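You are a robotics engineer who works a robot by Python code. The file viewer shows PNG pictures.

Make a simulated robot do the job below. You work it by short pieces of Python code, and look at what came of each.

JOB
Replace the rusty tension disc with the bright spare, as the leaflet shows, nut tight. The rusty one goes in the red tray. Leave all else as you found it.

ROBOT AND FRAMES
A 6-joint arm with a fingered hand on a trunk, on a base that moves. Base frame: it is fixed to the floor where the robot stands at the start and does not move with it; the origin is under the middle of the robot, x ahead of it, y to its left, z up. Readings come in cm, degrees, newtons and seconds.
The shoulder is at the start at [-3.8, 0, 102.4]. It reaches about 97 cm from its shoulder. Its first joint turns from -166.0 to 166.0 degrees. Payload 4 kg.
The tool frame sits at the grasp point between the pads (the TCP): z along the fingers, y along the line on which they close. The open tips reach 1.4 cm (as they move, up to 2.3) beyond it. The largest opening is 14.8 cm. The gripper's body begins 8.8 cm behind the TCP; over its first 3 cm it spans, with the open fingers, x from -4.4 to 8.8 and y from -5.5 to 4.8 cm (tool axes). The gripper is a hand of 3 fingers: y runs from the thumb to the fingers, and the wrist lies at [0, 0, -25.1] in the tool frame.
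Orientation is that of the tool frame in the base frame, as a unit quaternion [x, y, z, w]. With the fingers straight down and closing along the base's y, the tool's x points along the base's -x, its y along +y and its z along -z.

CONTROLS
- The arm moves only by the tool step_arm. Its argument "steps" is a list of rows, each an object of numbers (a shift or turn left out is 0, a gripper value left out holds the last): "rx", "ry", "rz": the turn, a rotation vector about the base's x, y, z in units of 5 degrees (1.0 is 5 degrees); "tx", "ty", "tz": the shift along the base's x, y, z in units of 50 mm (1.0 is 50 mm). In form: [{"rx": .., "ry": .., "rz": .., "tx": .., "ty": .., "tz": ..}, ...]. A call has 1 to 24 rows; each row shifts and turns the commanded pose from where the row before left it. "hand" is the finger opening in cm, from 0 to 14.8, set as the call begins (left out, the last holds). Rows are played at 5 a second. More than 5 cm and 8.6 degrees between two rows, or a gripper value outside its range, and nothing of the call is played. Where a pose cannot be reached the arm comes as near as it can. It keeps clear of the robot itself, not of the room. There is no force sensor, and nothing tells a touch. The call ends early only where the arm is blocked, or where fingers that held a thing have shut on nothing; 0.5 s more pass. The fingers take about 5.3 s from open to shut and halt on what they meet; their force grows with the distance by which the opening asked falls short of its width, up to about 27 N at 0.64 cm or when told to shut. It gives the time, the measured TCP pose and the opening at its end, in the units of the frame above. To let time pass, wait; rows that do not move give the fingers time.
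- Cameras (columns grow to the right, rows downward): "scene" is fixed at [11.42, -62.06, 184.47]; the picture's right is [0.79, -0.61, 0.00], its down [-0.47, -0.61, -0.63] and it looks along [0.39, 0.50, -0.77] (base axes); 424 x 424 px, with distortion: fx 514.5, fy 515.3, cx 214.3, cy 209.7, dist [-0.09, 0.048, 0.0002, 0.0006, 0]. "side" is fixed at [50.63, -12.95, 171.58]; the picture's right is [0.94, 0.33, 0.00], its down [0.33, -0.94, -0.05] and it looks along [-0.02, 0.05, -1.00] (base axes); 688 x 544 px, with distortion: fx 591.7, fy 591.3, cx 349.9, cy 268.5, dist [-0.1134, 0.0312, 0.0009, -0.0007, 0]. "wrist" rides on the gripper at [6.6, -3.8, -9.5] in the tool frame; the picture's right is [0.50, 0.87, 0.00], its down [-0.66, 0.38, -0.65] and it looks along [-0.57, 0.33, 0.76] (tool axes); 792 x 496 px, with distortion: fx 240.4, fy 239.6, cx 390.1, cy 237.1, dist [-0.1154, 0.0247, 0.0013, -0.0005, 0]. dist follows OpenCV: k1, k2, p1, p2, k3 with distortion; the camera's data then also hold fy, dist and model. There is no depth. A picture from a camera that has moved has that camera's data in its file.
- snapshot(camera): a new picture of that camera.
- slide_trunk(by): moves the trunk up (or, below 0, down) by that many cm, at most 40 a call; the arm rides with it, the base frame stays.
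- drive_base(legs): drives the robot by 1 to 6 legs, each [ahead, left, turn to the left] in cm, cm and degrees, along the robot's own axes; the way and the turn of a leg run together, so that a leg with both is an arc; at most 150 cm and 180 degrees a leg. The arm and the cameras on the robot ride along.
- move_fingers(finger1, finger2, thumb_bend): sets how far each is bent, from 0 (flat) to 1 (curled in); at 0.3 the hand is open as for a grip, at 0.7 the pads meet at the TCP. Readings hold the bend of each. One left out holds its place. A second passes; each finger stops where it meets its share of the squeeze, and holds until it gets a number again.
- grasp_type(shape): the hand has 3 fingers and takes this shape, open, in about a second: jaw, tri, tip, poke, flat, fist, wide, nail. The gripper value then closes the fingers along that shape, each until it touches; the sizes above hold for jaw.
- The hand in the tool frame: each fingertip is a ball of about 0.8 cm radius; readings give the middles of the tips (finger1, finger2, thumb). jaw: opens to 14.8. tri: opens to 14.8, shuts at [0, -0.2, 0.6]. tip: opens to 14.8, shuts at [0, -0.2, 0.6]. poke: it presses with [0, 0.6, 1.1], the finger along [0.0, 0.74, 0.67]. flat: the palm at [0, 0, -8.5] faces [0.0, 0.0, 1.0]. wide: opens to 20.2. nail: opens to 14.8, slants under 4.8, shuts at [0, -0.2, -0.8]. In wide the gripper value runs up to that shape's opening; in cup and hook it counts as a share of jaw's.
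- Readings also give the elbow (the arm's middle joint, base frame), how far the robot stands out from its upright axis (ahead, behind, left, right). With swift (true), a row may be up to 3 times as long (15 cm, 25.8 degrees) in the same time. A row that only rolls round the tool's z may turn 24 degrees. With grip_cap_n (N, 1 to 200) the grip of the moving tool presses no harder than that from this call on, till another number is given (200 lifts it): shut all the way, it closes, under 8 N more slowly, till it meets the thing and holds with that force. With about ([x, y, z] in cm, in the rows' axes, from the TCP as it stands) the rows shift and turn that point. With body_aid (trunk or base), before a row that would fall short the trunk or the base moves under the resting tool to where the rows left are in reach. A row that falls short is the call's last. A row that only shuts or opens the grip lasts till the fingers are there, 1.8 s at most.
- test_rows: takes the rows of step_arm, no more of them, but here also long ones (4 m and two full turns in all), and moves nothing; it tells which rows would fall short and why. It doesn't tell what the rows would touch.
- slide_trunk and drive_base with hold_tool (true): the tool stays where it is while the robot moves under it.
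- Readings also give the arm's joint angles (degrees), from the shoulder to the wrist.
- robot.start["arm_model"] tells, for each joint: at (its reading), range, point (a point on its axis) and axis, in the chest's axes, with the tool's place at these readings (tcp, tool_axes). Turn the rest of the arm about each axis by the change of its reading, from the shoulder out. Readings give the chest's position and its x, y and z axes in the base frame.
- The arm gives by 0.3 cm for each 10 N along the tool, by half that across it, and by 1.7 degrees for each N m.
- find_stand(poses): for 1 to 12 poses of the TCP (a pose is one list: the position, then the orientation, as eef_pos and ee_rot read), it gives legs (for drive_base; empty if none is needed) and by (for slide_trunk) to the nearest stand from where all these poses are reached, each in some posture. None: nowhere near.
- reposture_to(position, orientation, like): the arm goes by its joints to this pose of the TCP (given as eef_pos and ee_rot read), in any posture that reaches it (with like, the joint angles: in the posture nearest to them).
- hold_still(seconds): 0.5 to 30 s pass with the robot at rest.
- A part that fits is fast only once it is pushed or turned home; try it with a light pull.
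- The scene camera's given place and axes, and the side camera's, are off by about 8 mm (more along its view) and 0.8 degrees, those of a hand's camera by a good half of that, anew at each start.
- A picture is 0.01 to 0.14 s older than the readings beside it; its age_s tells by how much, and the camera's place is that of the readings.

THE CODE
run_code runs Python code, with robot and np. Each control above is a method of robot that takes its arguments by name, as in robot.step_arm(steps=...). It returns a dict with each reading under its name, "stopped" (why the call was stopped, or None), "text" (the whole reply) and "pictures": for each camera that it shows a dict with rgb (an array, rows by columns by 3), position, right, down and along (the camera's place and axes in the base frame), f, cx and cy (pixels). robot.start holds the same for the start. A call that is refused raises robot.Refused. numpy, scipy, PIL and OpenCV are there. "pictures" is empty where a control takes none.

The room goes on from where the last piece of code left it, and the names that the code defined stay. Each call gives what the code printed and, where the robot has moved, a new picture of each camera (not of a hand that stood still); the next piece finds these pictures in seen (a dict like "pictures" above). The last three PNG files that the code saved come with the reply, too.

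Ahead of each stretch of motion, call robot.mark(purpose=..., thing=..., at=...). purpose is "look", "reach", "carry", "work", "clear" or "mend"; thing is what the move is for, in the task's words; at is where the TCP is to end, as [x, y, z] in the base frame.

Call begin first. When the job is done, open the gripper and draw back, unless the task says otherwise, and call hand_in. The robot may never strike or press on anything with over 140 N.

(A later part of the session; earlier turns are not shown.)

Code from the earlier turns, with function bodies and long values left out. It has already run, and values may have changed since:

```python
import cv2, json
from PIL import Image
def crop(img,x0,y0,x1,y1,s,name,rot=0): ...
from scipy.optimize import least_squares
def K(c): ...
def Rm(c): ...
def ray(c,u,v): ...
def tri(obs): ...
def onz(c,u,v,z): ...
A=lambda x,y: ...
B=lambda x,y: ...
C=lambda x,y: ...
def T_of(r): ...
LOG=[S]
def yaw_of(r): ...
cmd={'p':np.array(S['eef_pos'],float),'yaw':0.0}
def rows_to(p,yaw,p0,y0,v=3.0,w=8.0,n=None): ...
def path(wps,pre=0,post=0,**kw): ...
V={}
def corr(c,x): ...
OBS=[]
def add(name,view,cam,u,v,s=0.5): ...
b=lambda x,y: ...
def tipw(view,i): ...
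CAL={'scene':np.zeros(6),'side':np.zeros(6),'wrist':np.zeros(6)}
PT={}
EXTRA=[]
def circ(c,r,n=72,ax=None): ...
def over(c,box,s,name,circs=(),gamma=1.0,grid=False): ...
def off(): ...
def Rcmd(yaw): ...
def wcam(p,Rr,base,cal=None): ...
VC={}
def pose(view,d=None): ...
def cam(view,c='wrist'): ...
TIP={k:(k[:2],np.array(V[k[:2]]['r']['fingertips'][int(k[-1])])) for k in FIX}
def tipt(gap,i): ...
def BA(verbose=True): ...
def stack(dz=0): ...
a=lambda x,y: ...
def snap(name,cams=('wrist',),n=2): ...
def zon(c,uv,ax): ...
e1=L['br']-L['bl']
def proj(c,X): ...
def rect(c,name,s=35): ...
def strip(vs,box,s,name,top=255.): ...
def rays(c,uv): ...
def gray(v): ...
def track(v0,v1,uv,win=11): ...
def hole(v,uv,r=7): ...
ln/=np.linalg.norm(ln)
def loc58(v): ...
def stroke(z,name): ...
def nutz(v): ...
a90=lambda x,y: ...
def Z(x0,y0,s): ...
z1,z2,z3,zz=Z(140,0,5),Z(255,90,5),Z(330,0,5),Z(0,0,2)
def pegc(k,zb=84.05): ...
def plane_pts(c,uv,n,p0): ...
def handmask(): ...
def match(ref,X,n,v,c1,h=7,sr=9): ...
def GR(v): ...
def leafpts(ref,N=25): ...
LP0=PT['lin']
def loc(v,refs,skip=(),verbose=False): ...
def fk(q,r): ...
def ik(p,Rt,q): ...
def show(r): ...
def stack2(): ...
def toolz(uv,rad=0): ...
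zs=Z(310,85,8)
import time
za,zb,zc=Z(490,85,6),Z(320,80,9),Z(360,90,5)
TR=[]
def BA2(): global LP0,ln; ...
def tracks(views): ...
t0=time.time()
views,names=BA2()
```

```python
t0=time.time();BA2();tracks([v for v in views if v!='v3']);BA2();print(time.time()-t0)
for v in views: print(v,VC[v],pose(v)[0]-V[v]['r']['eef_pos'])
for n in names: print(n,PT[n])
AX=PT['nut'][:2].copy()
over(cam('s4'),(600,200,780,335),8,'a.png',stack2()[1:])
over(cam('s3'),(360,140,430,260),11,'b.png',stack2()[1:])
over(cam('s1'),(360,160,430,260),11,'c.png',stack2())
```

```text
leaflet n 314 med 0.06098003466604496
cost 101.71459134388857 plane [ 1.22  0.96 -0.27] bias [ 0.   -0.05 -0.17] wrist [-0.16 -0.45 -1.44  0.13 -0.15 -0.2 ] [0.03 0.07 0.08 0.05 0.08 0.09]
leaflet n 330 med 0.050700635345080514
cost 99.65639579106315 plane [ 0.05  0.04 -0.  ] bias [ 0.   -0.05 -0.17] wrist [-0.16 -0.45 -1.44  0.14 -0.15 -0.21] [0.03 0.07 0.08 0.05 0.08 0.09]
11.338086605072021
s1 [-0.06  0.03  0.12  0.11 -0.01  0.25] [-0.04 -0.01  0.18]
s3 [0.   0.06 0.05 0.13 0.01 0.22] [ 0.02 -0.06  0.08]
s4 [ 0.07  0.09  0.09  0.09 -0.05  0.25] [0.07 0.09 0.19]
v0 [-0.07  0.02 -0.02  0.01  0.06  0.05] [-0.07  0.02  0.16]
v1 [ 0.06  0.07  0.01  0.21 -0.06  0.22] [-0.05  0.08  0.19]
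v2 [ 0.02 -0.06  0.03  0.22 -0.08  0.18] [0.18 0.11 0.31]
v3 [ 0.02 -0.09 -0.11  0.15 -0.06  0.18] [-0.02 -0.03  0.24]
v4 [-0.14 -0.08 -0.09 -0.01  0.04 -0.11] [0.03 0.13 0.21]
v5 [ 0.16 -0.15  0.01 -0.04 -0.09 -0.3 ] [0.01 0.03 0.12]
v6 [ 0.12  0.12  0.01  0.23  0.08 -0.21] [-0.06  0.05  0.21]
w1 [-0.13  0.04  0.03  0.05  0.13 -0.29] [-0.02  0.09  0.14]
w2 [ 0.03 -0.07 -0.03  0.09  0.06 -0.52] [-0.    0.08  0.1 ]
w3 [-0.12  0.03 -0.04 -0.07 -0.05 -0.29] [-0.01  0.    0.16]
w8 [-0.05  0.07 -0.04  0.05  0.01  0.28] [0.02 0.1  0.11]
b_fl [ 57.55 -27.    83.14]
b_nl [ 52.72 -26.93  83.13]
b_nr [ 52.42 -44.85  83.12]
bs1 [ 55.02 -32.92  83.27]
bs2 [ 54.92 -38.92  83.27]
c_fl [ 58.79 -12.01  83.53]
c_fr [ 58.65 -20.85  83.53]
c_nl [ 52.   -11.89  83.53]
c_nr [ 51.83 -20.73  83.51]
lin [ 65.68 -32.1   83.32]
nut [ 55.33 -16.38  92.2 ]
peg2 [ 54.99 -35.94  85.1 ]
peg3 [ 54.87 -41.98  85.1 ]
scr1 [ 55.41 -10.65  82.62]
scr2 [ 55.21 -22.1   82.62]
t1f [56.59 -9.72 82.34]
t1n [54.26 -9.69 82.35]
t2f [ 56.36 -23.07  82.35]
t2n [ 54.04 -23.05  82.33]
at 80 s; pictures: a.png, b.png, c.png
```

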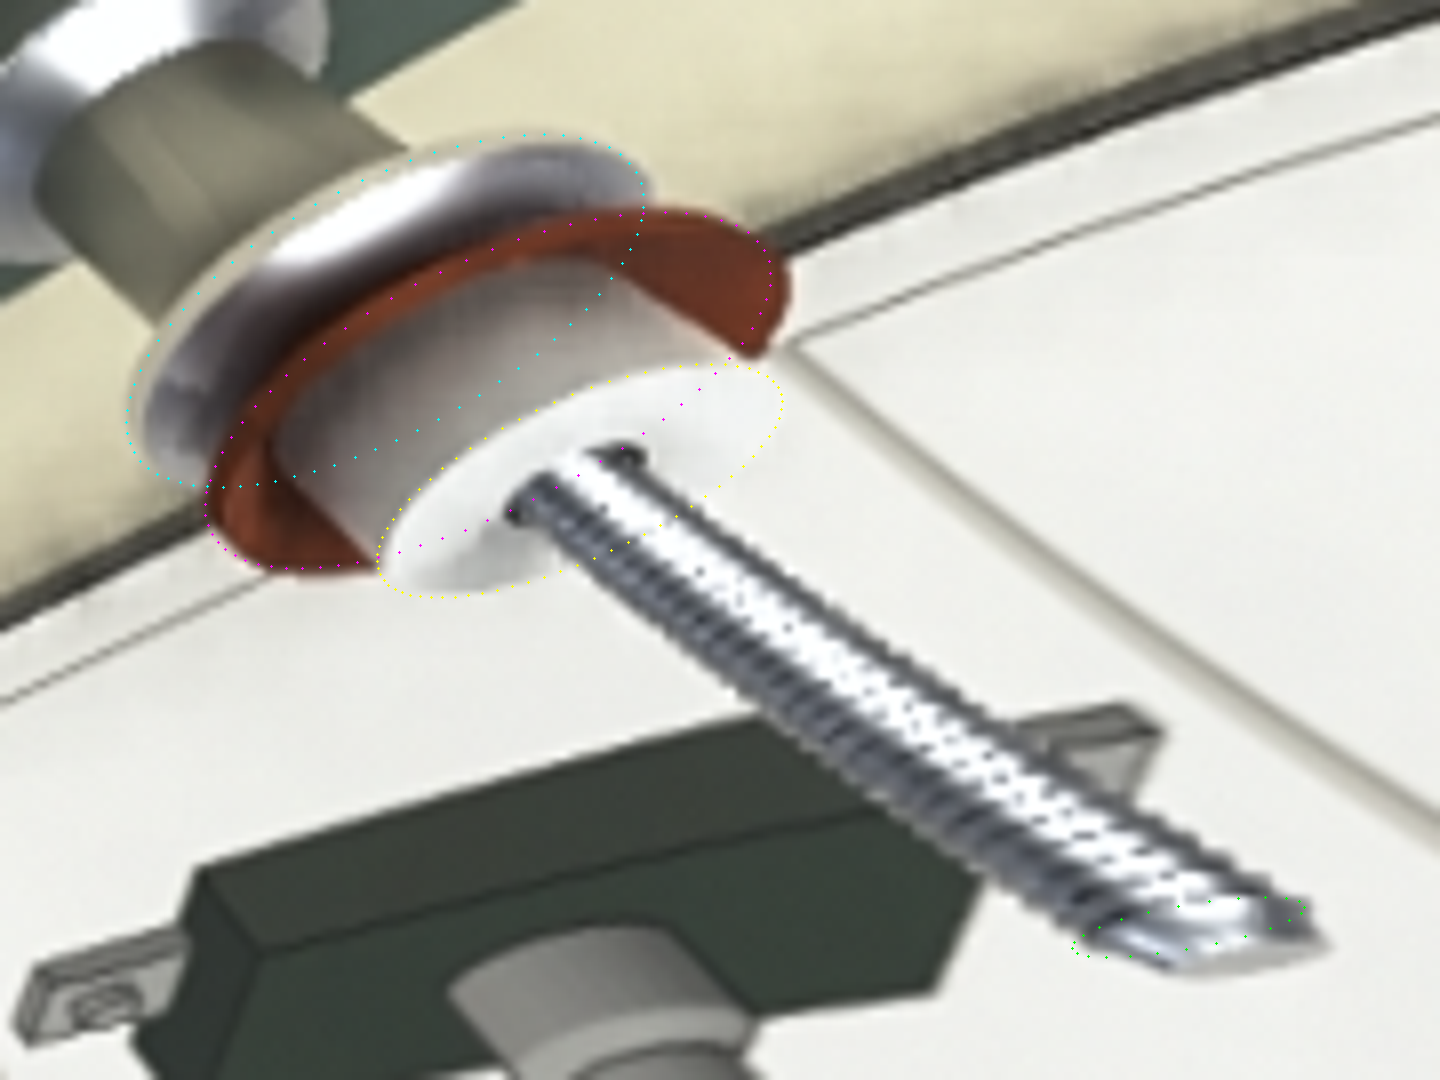

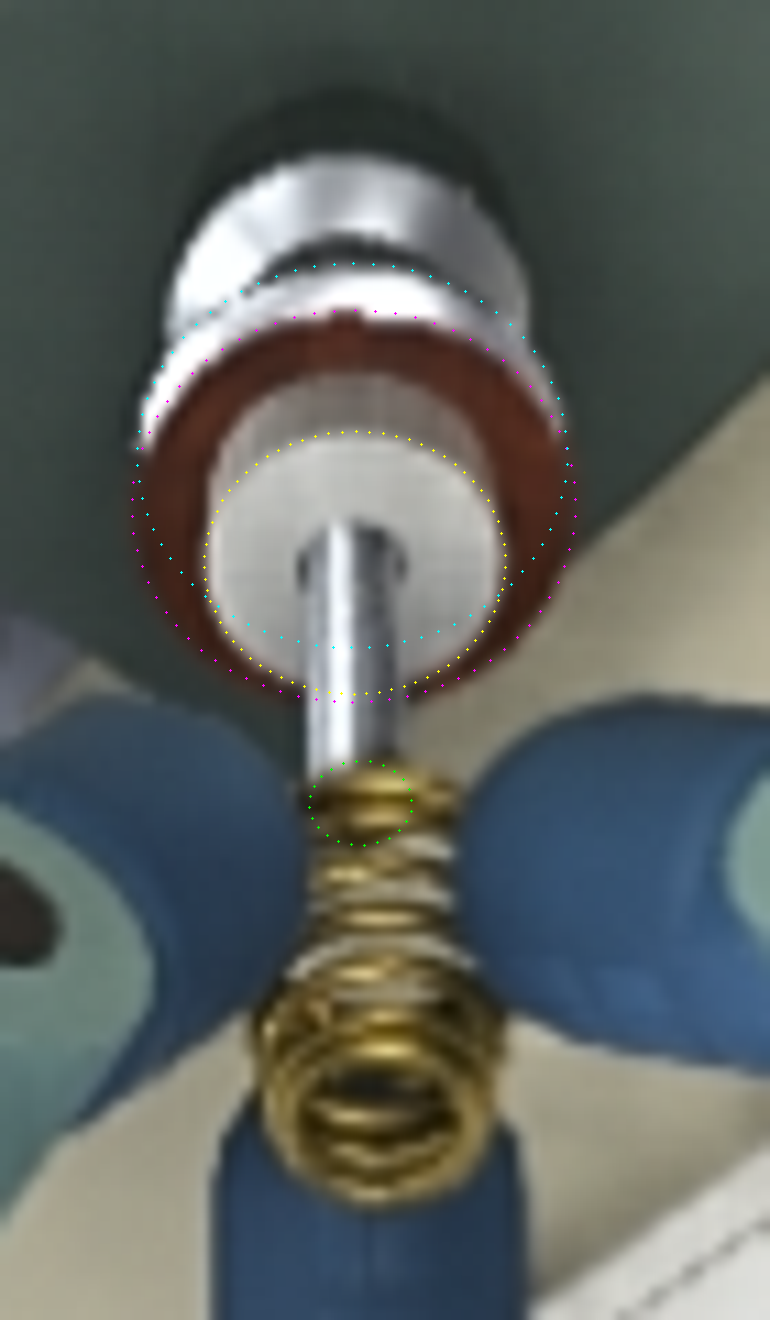

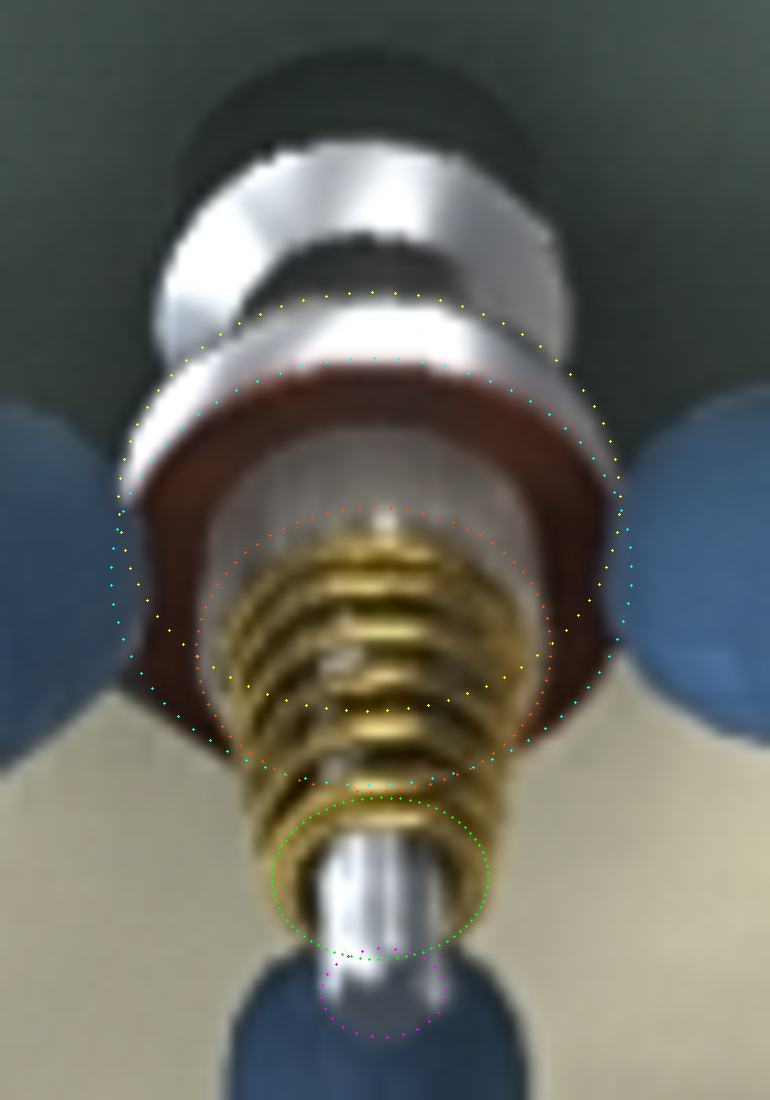

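```python
LM={k:PT[k] for k in('bs1','bs2','b_fl','b_nl','b_nr','c_fl','c_fr','c_nl','c_nr','scr1','scr2','peg2','peg3','t1n','t1f','t2n','t2f')}
BIAS=np.array([0,.05,.17])
robot.mark(purpose='reach',thing='spacer',at=[*AX,89.0])
r=path([{'p':[47.5,-24.5,90.5],'v':3.2},{'p':[51.5,-20.3,93.8],'v':3.5},{'p':[*AX,93.6],'v':3},{'p':[*AX,92.6],'n':2},{'p':[*AX,90.2],'v':1.0}],hand=2.1,grip_cap_n=10)
snap('s6',('wrist','scene','side'));loc('s6',['s1','s3'])
over(cam('s6'),(340,150,450,270),9,'a.png',stack2()[1:])
crop(V['s6']['scene']['rgb'],157,235,197,275,20,'b.png')
```

```text
# 40 t 82.6 pos [55.43, -16.18, 90.11] cmd [ 55.33 -16.38  90.2 ] yaw -79.9/-80.0 zax [-0.01  0.16] gap 2.13 stop None
   tips [[1.65, 0.79, 0.68], [-1.61, 0.94, 0.58], [0.03, -1.72, 0.56]] J [15.8, 33.1, 0.0, 72.2, 3.4, 64.3, -27.3] chest [-6.77, -0.5, 102.95]
s6 true [ 55.42 -16.21  90.47] dev [ 0.09  0.16  0.27  0.12 -0.    0.27] n 47 37 med 0.04 sd [0.01 0.01 0.04]
at 83 s; pictures: scene, wrist, side, a.png, b.png
```

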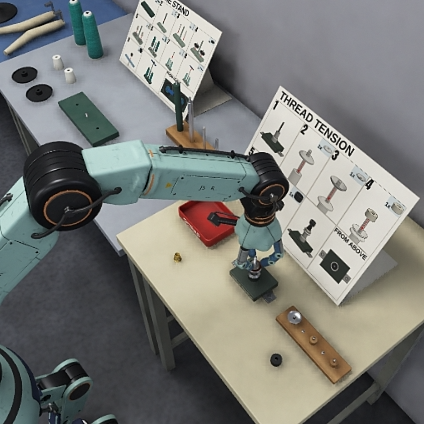

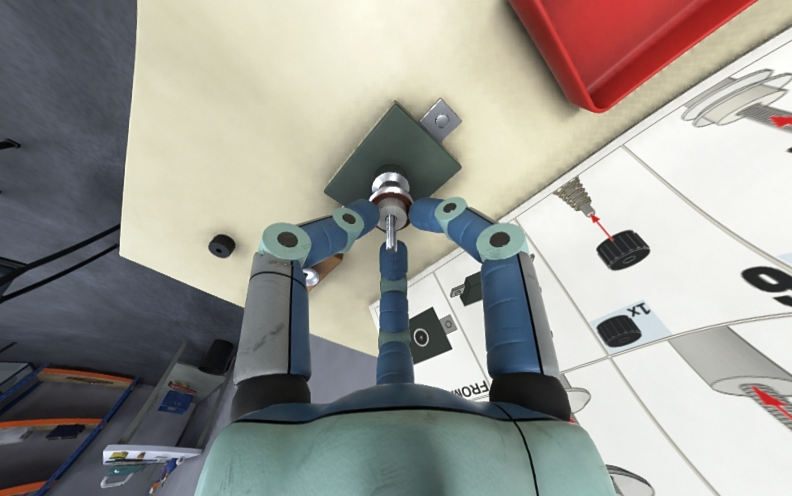

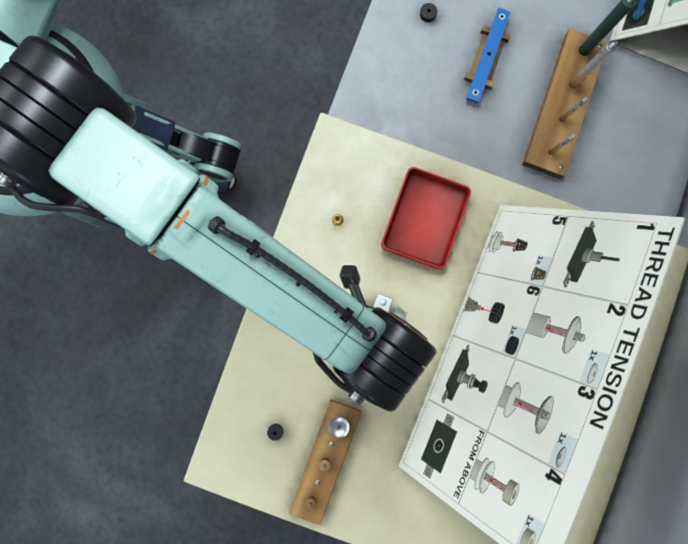

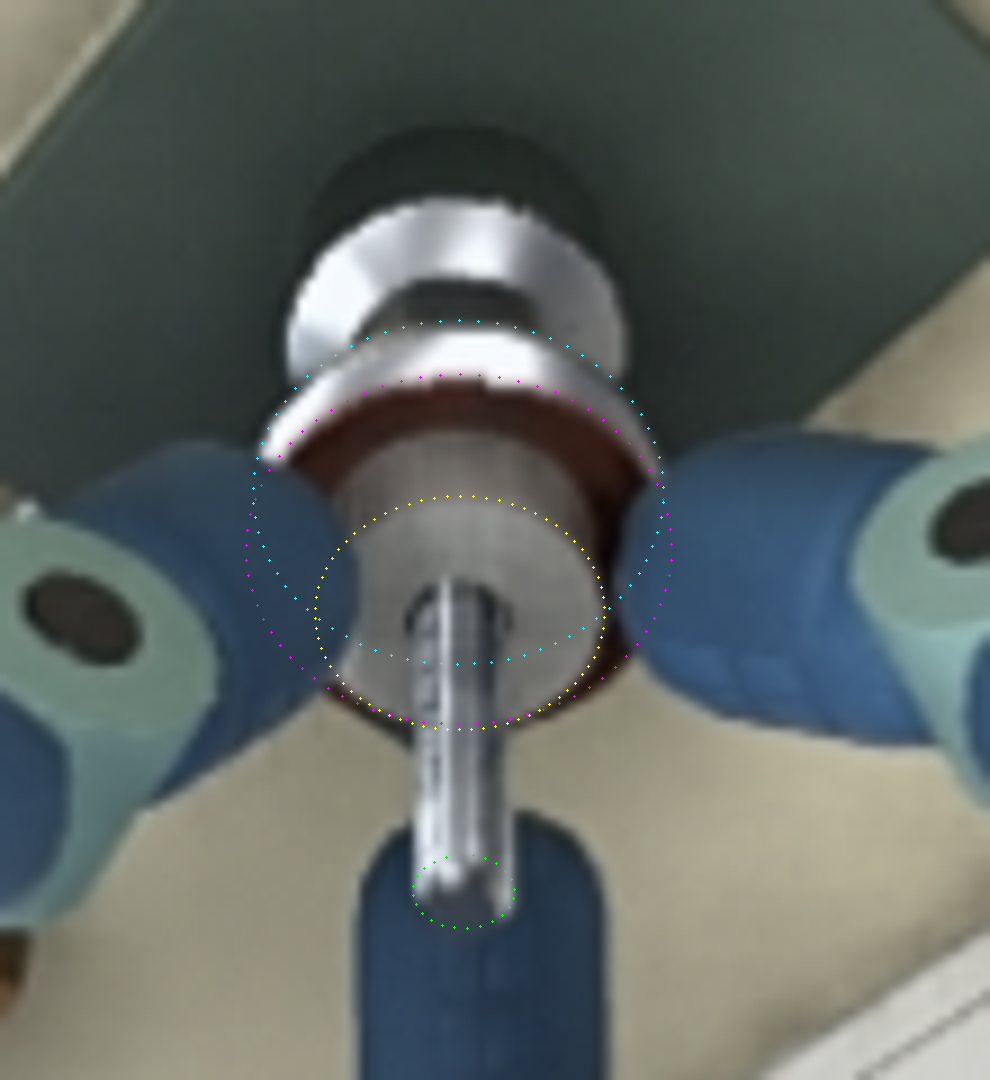

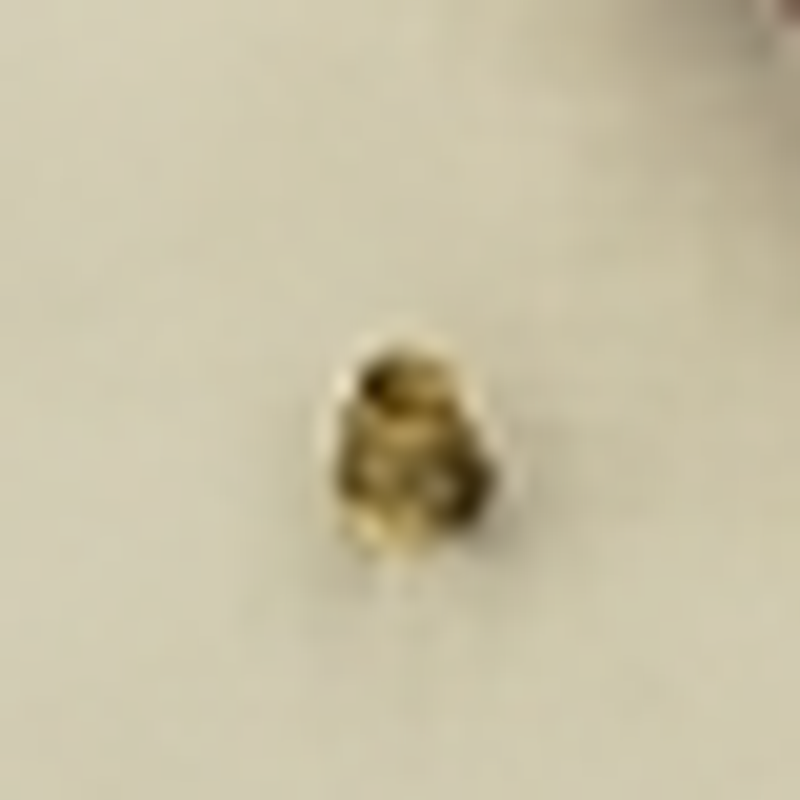

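```python
def sync(v): cmd['p']=pose(v)[0].copy()
sync('s6')
r=path([{'p':[*AX,89.8],'n':1},{'p':[*AX,88.95],'n':2}])
snap('s7');loc('s7',['s1','s6'])
r=path([],post=2,hand=1.55,grip_cap_n=10)
snap('s8');loc('s8',['s1','s6'])
robot.mark(purpose='carry',thing='spacer',at=[*PT['peg2'][:2],86.0])
r=path([{'p':[*AX,90.9],'v':.7}])
snap('s9',('wrist','scene'));loc('s9',['s1','s6'])
strip(('s7','s8','s9'),(355,170,435,275),7,'c.png',200.)
```

```text
# 41 t 83.7 pos [55.44, -16.44, 89.03] cmd [ 55.33 -16.38  88.95] yaw -79.9/-80.0 zax [0.15 0.18] gap 2.26 stop None
   tips [[1.77, 0.96, 0.55], [-1.73, 0.97, 0.62], [0.01, -1.93, 0.62]] J [16.0, 33.9, 0.0, 72.9, 3.5, 62.9, -27.5] chest [-6.8, -0.46, 103.0]
s7 true [ 55.35 -16.41  89.22] dev [ 0.02 -0.04  0.27  0.13 -0.16  0.27] n 45 35 med 0.04 sd [0.01 0.01 0.04]
# 42 t 84.6 pos [55.4, -16.5, 89.11] cmd [ 55.33 -16.38  88.95] yaw -79.9/-80.0 zax [0.23 0.1 ] gap 2.16 stop None
   tips [[1.27, 0.78, 0.44], [-1.23, 0.73, 0.49], [0.01, -1.51, 0.48]] J [16.0, 33.8, 0.0, 72.8, 3.6, 62.9, -27.6] chest [-6.8, -0.45, 103.0]
s8 true [ 55.42 -16.38  89.32] dev [ 0.09 -0.01  0.37  0.12 -0.25  0.3 ] n 46 36 med 0.04 sd [0.01 0.01 0.04]
# 43 t 85.7 pos [55.45, -16.49, 90.52] cmd [ 55.33 -16.38  90.9 ] yaw -79.9/-80.0 zax [0.15 0.18] gap 2.05 stop None
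   tips [[1.33, 0.7, 0.51], [-1.34, 0.78, 0.47], [0.01, -1.51, 0.48]] J [16.0, 32.8, 0.0, 72.3, 3.5, 64.5, -27.5] chest [-6.67, -0.53, 102.87]
s9 true [ 55.33 -16.36  90.63] dev [ 0.    0.01 -0.27  0.13 -0.17  0.23] n 56 46 med 0.04 sd [0.01 0.01 0.04]
at 86 s; pictures: scene, wrist, side, c.png
```

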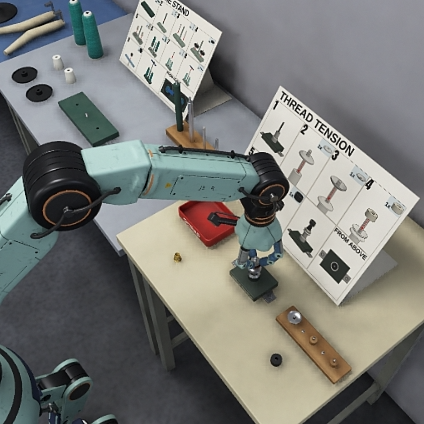

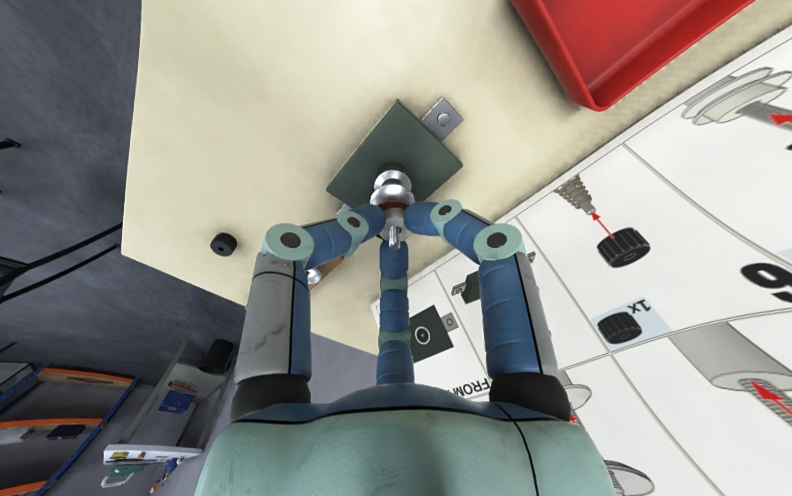

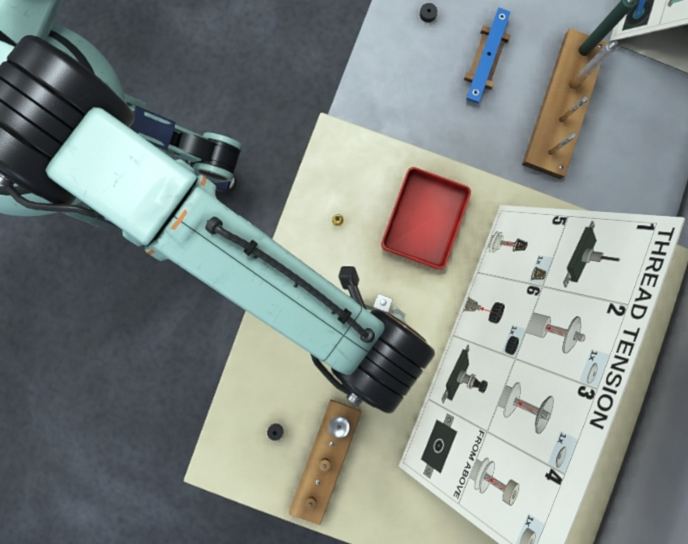

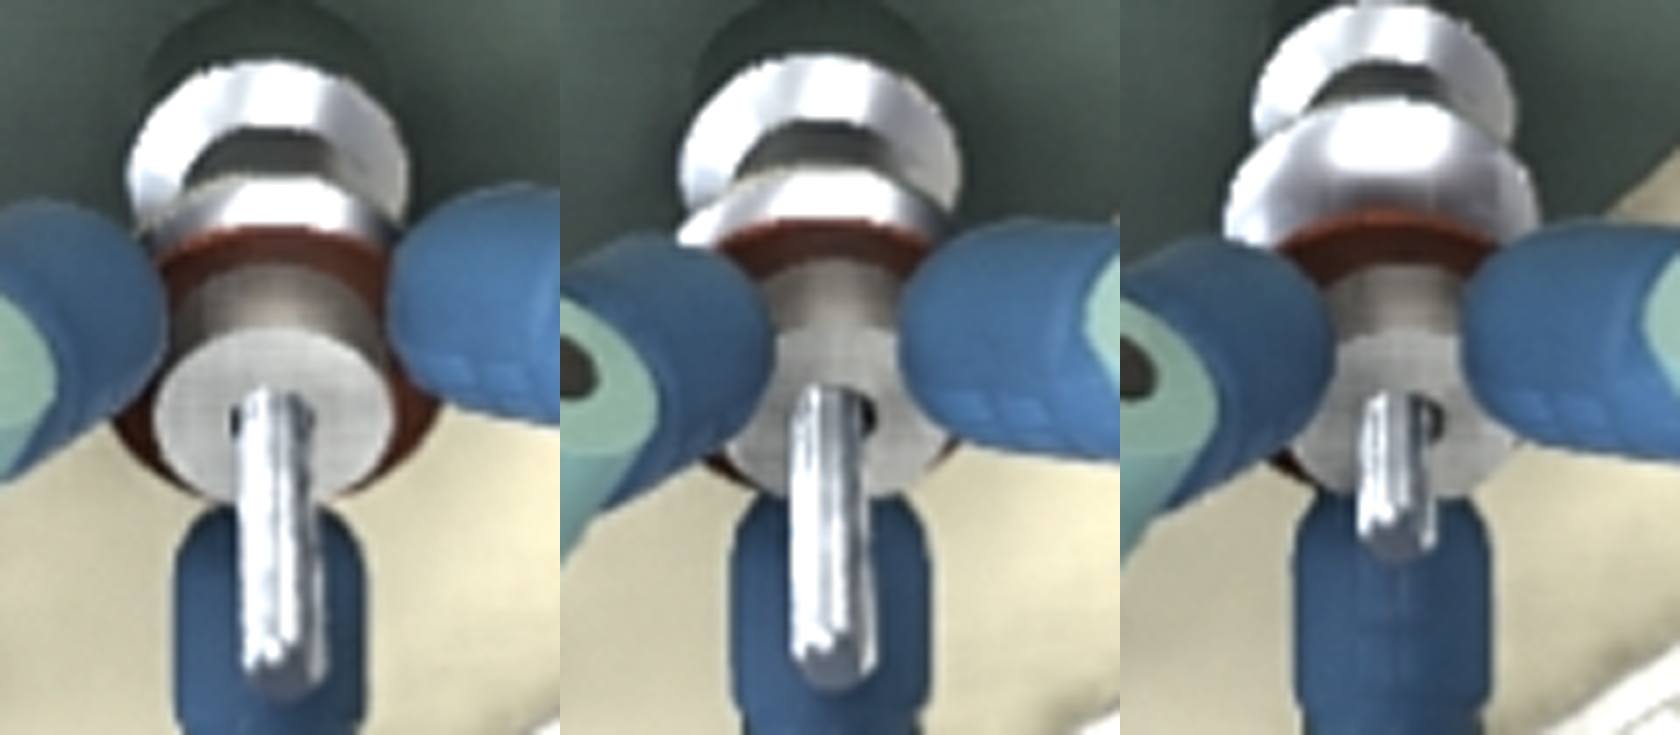

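```python
snap('s10',('wrist','scene'),n=4);VC['s10']=VC['s9']
z=pose('s9')[0][2]-pose('s8')[0][2]
over(cam('s10'),(355,170,435,265),12,'a.png',[circ([*AX,88.72+z],.99),circ([*AX,88.03+z],1.52),circ([*AX,87.28],1.52)],.6)
Image.fromarray(np.hstack([cv2.resize(V[v]['scene']['rgb'][240:290,232:280],None,fx=16,fy=16,interpolation=cv2.INTER_CUBIC) for v in('s6','s10')])).save('b.png')
```

```text
at 86 s; pictures: a.png, b.png
```

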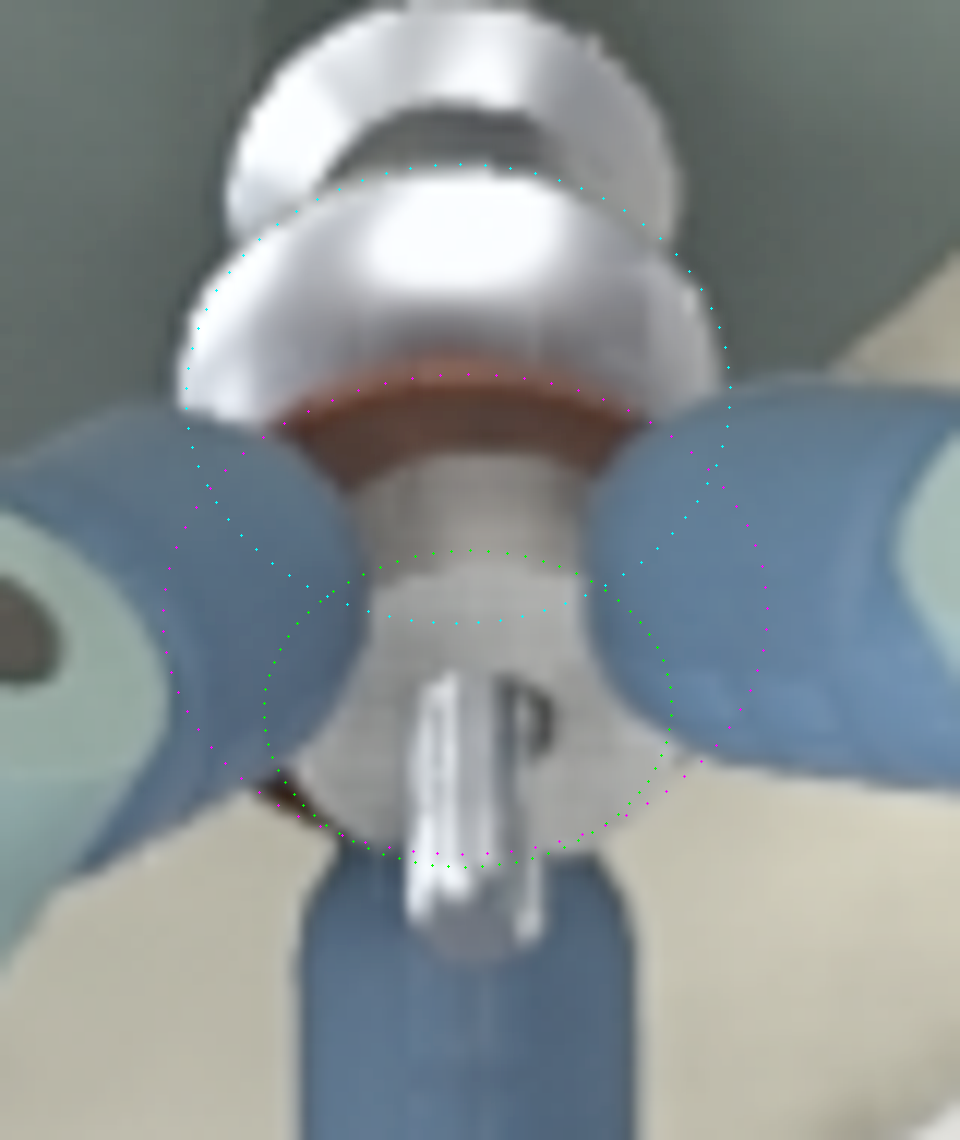

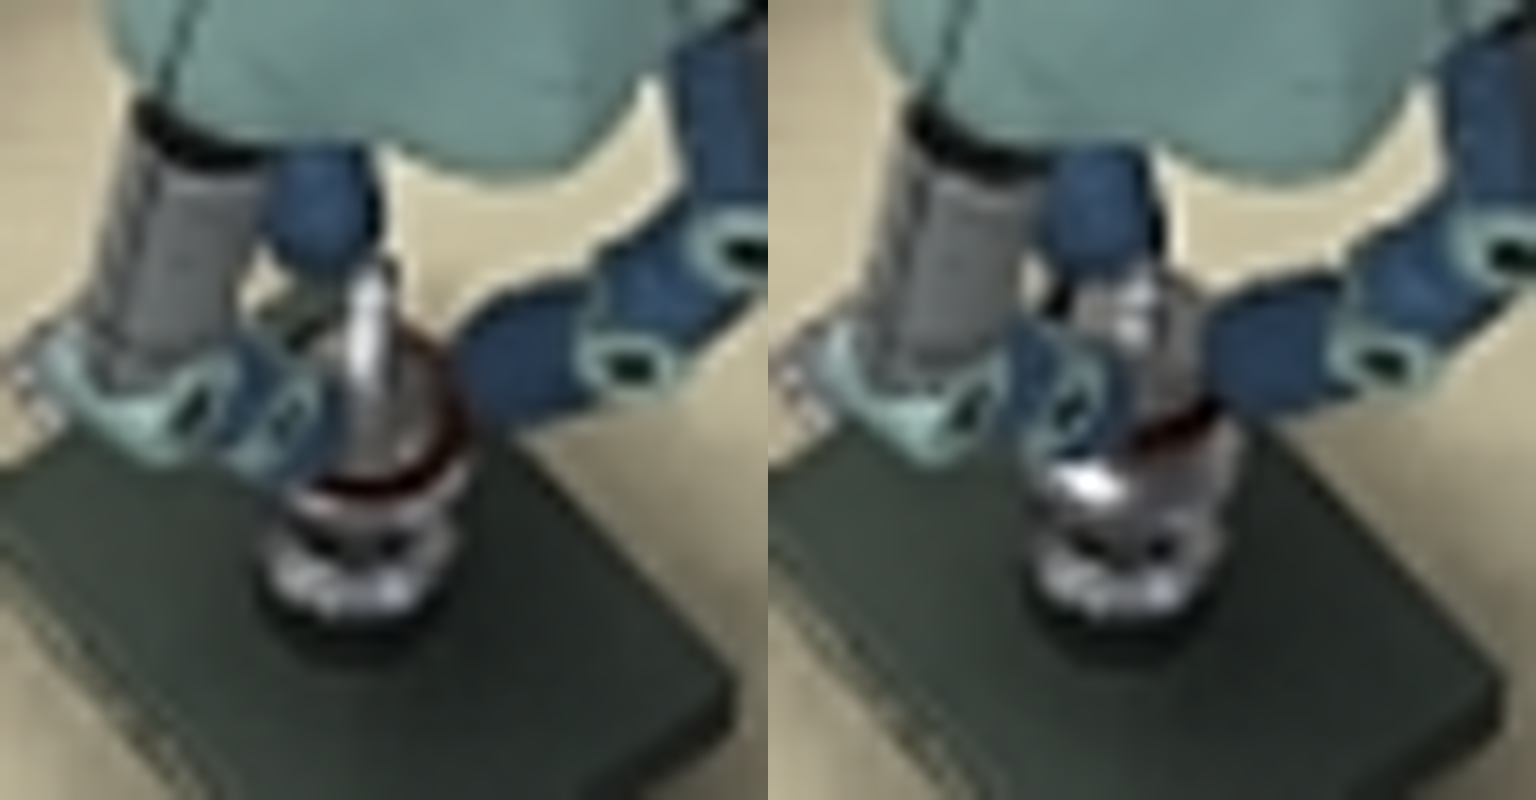

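```python
robot.mark(purpose='mend',thing='spacer',at=[*AX,89.1])
r=path([{'p':[AX[0]-.03,AX[1]-.02,89.0],'v':.7}])
r=path([],post=2,hand=1.86)
snap('s11');loc('s11',['s1','s6'])
robot.mark(purpose='carry',thing='spacer',at=[*PT['peg2'][:2],86.0])
r=path([{'p':[AX[0]-.03,AX[1]-.02,91.0],'v':.7}])
snap('s12',('wrist','scene'));loc('s12',['s1','s6'])
strip(('s9','s11','s12'),(355,170,435,275),7,'c.png',200.)
```

```text
# 44 t 86.5 pos [55.28, -16.49, 89.19] cmd [ 55.3 -16.4  89. ] yaw -79.9/-80.0 zax [0.22 0.26] gap 1.99 stop None
   tips [[1.33, 0.7, 0.51], [-1.34, 0.78, 0.47], [0.01, -1.51, 0.48]] J [16.0, 33.6, 0.0, 73.1, 3.6, 62.7, -27.6] chest [-6.84, -0.48, 102.94]
# 45 t 87.5 pos [55.28, -16.51, 89.16] cmd [ 55.3 -16.4  89. ] yaw -79.8/-80.0 zax [0.31 0.19] gap 2.08 stop None
   tips [[1.46, 0.66, 0.38], [-1.29, 0.69, 0.38], [0.01, -1.51, 0.48]] J [16.0, 33.6, 0.0, 73.2, 3.7, 62.6, -27.7] chest [-6.84, -0.47, 102.93]
s11 true [ 55.37 -16.4   89.33] dev [ 0.07 -0.01  0.33  0.16 -0.39  0.27] n 46 36 med 0.05 sd [0.01 0.01 0.04]
# 46 t 88.6 pos [55.25, -16.37, 90.66] cmd [ 55.3 -16.4  91. ] yaw -79.9/-80.0 zax [0.06 0.25] gap 1.98 stop None
   tips [[1.28, 0.81, 0.45], [-1.39, 0.79, 0.41], [0.0, -1.5, 0.38]] J [16.0, 32.7, 0.0, 72.3, 3.5, 64.6, -27.5] chest [-6.67, -0.61, 103.04]
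s12 true [ 55.32 -16.39  90.77] dev [ 0.02  0.   -0.23  0.12 -0.1   0.2 ] n 56 46 med 0.03 sd [0.01 0.01 0.04]
at 89 s; pictures: scene, wrist, side, c.png
```

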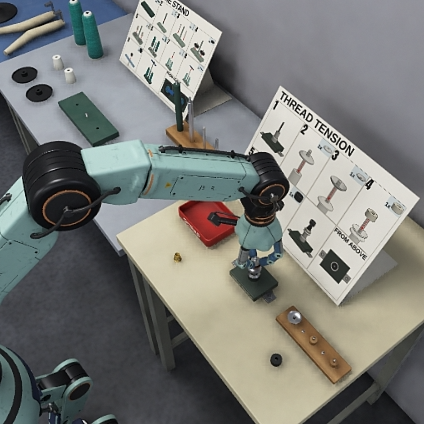

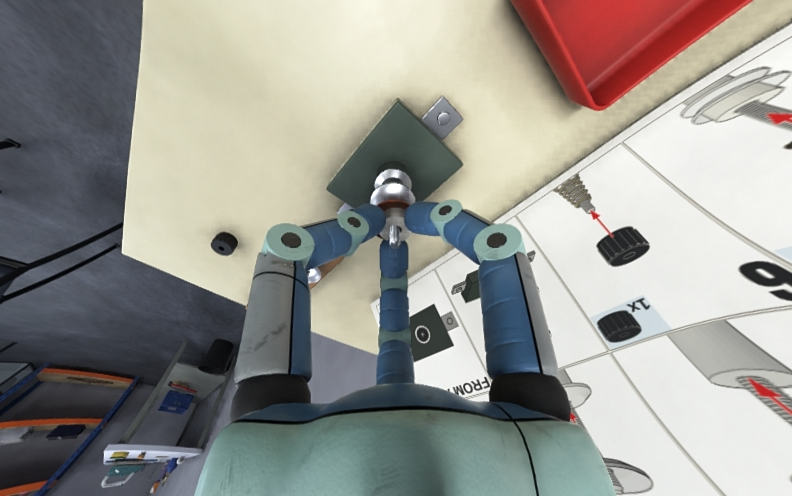

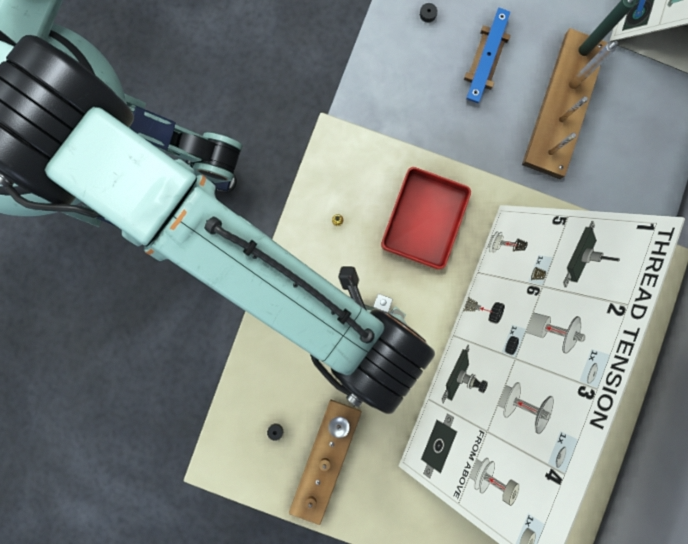

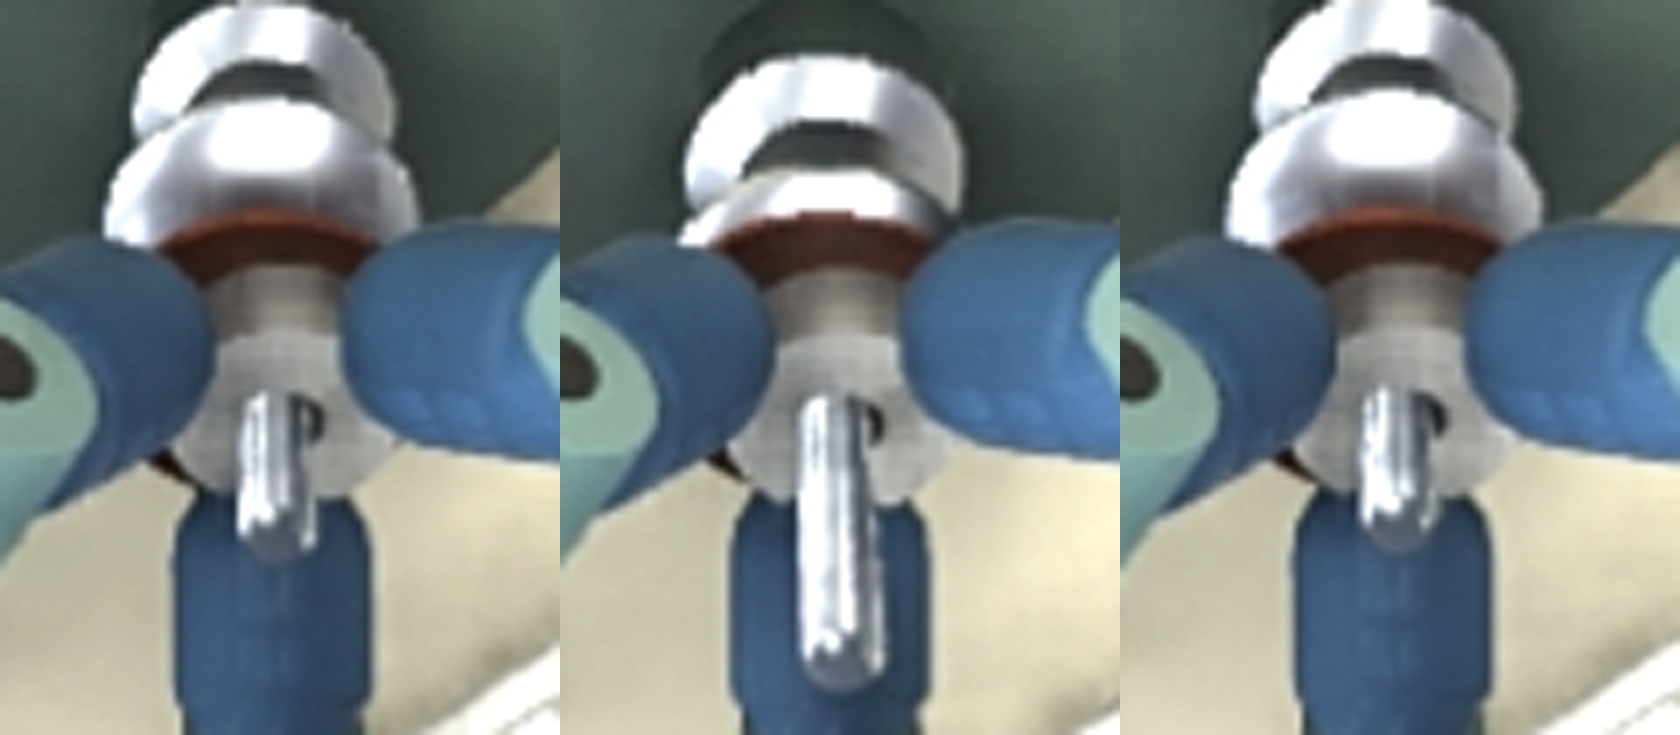

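```python
loc('w6',['w8']);loc('w7',['w8'])
robot.mark(purpose='mend',thing='spacer',at=[*AX,89.7])
r=path([{'p':[AX[0]-.03,AX[1]-.02,89.75],'v':.7}],post=3,grip_cap_n=2)
snap('s13',('wrist','scene'));loc('s13',['s1','s6'])
strip(('s11','s12','s13'),(355,170,435,275),7,'c.png',200.)
```

```text
w6 true [ 46.53 -34.02  83.47] dev [ 0.03 -0.02  0.17 -0.   -0.22  0.19] n 17 12 med 0.06 sd [0.03 0.03 0.05]
w7 true [ 46.54 -34.01  83.3 ] dev [ 0.04 -0.01  0.   -0.04 -0.04  0.14] n 15 10 med 0.06 sd [0.03 0.03 0.05]
# 47 t 89.8 pos [55.27, -16.39, 89.58] cmd [ 55.3  -16.4   89.75] yaw -79.9/-80.0 zax [-0.1   0.23] gap 2.08 stop None
   tips [[1.28, 0.81, 0.45], [-1.5, 0.81, 0.52], [0.07, -1.67, 0.5]] J [16.0, 33.4, 0.0, 73.0, 3.5, 63.3, -27.5] chest [-6.7, -0.6, 103.03]
s13 true [ 55.29 -16.36  89.68] dev [-0.    0.04 -0.07  0.12  0.04  0.26] n 46 36 med 0.06 sd [0.01 0.01 0.04]
at 90 s; pictures: scene, wrist, side, c.png
```

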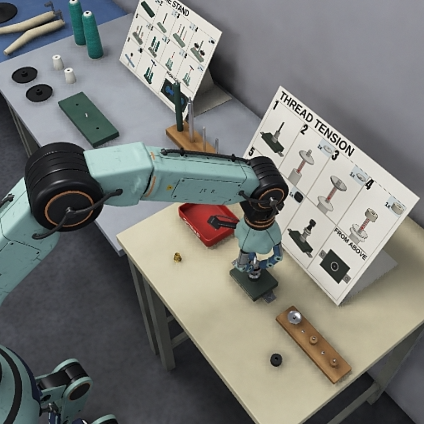

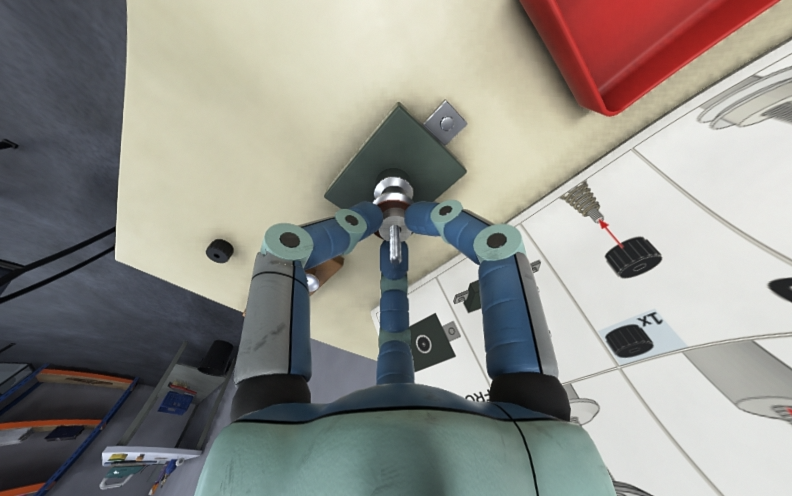

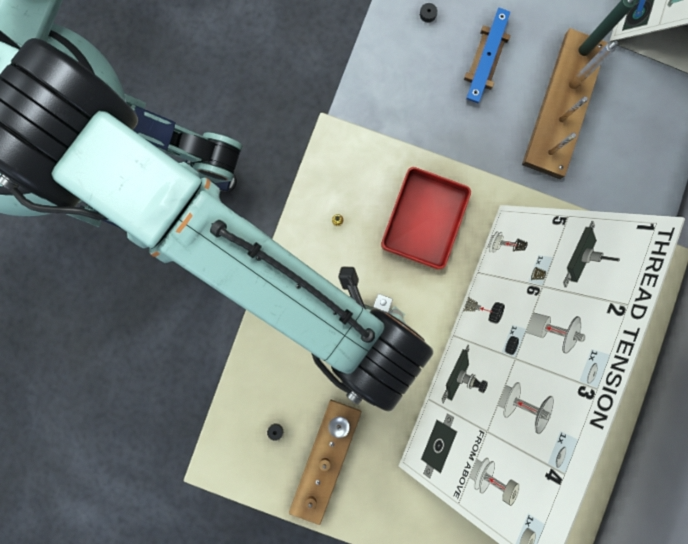

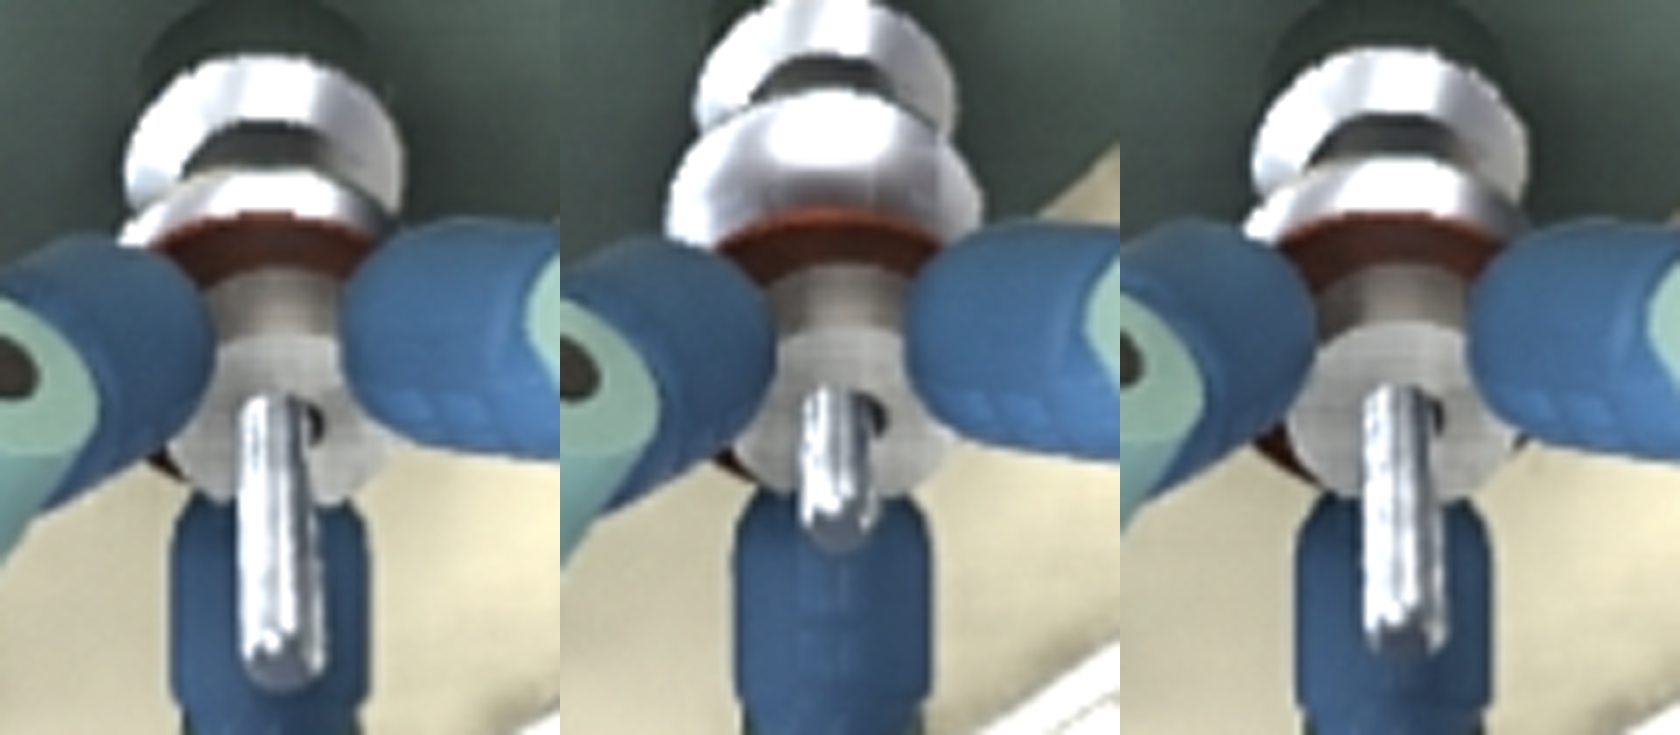

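```python
robot.mark(purpose='carry',thing='spacer',at=[*PT['peg2'][:2],86.0])
r=path([{'p':[AX[0]-.03,AX[1]-.02,91.0],'v':.7}])
snap('s14',('wrist','scene'));loc('s14',['s1','s6'])
strip(('s12','s13','s14'),(355,170,435,275),7,'c.png',200.)
```

```text
# 48 t 90.5 pos [55.28, -16.56, 90.93] cmd [ 55.3 -16.4  91. ] yaw -79.9/-80.0 zax [0.06 0.25] gap 2.18 stop None
   tips [[1.43, 0.72, 0.48], [-1.5, 0.81, 0.52], [0.07, -1.67, 0.5]] J [16.1, 32.7, 0.0, 72.0, 3.5, 64.9, -27.5] chest [-6.71, -0.6, 103.04]
s14 true [ 55.29 -16.46  90.87] dev [-0.01 -0.06 -0.13  0.11 -0.07  0.21] n 56 46 med 0.03 sd [0.01 0.01 0.04]
at 91 s; pictures: scene, wrist, side, c.png
```

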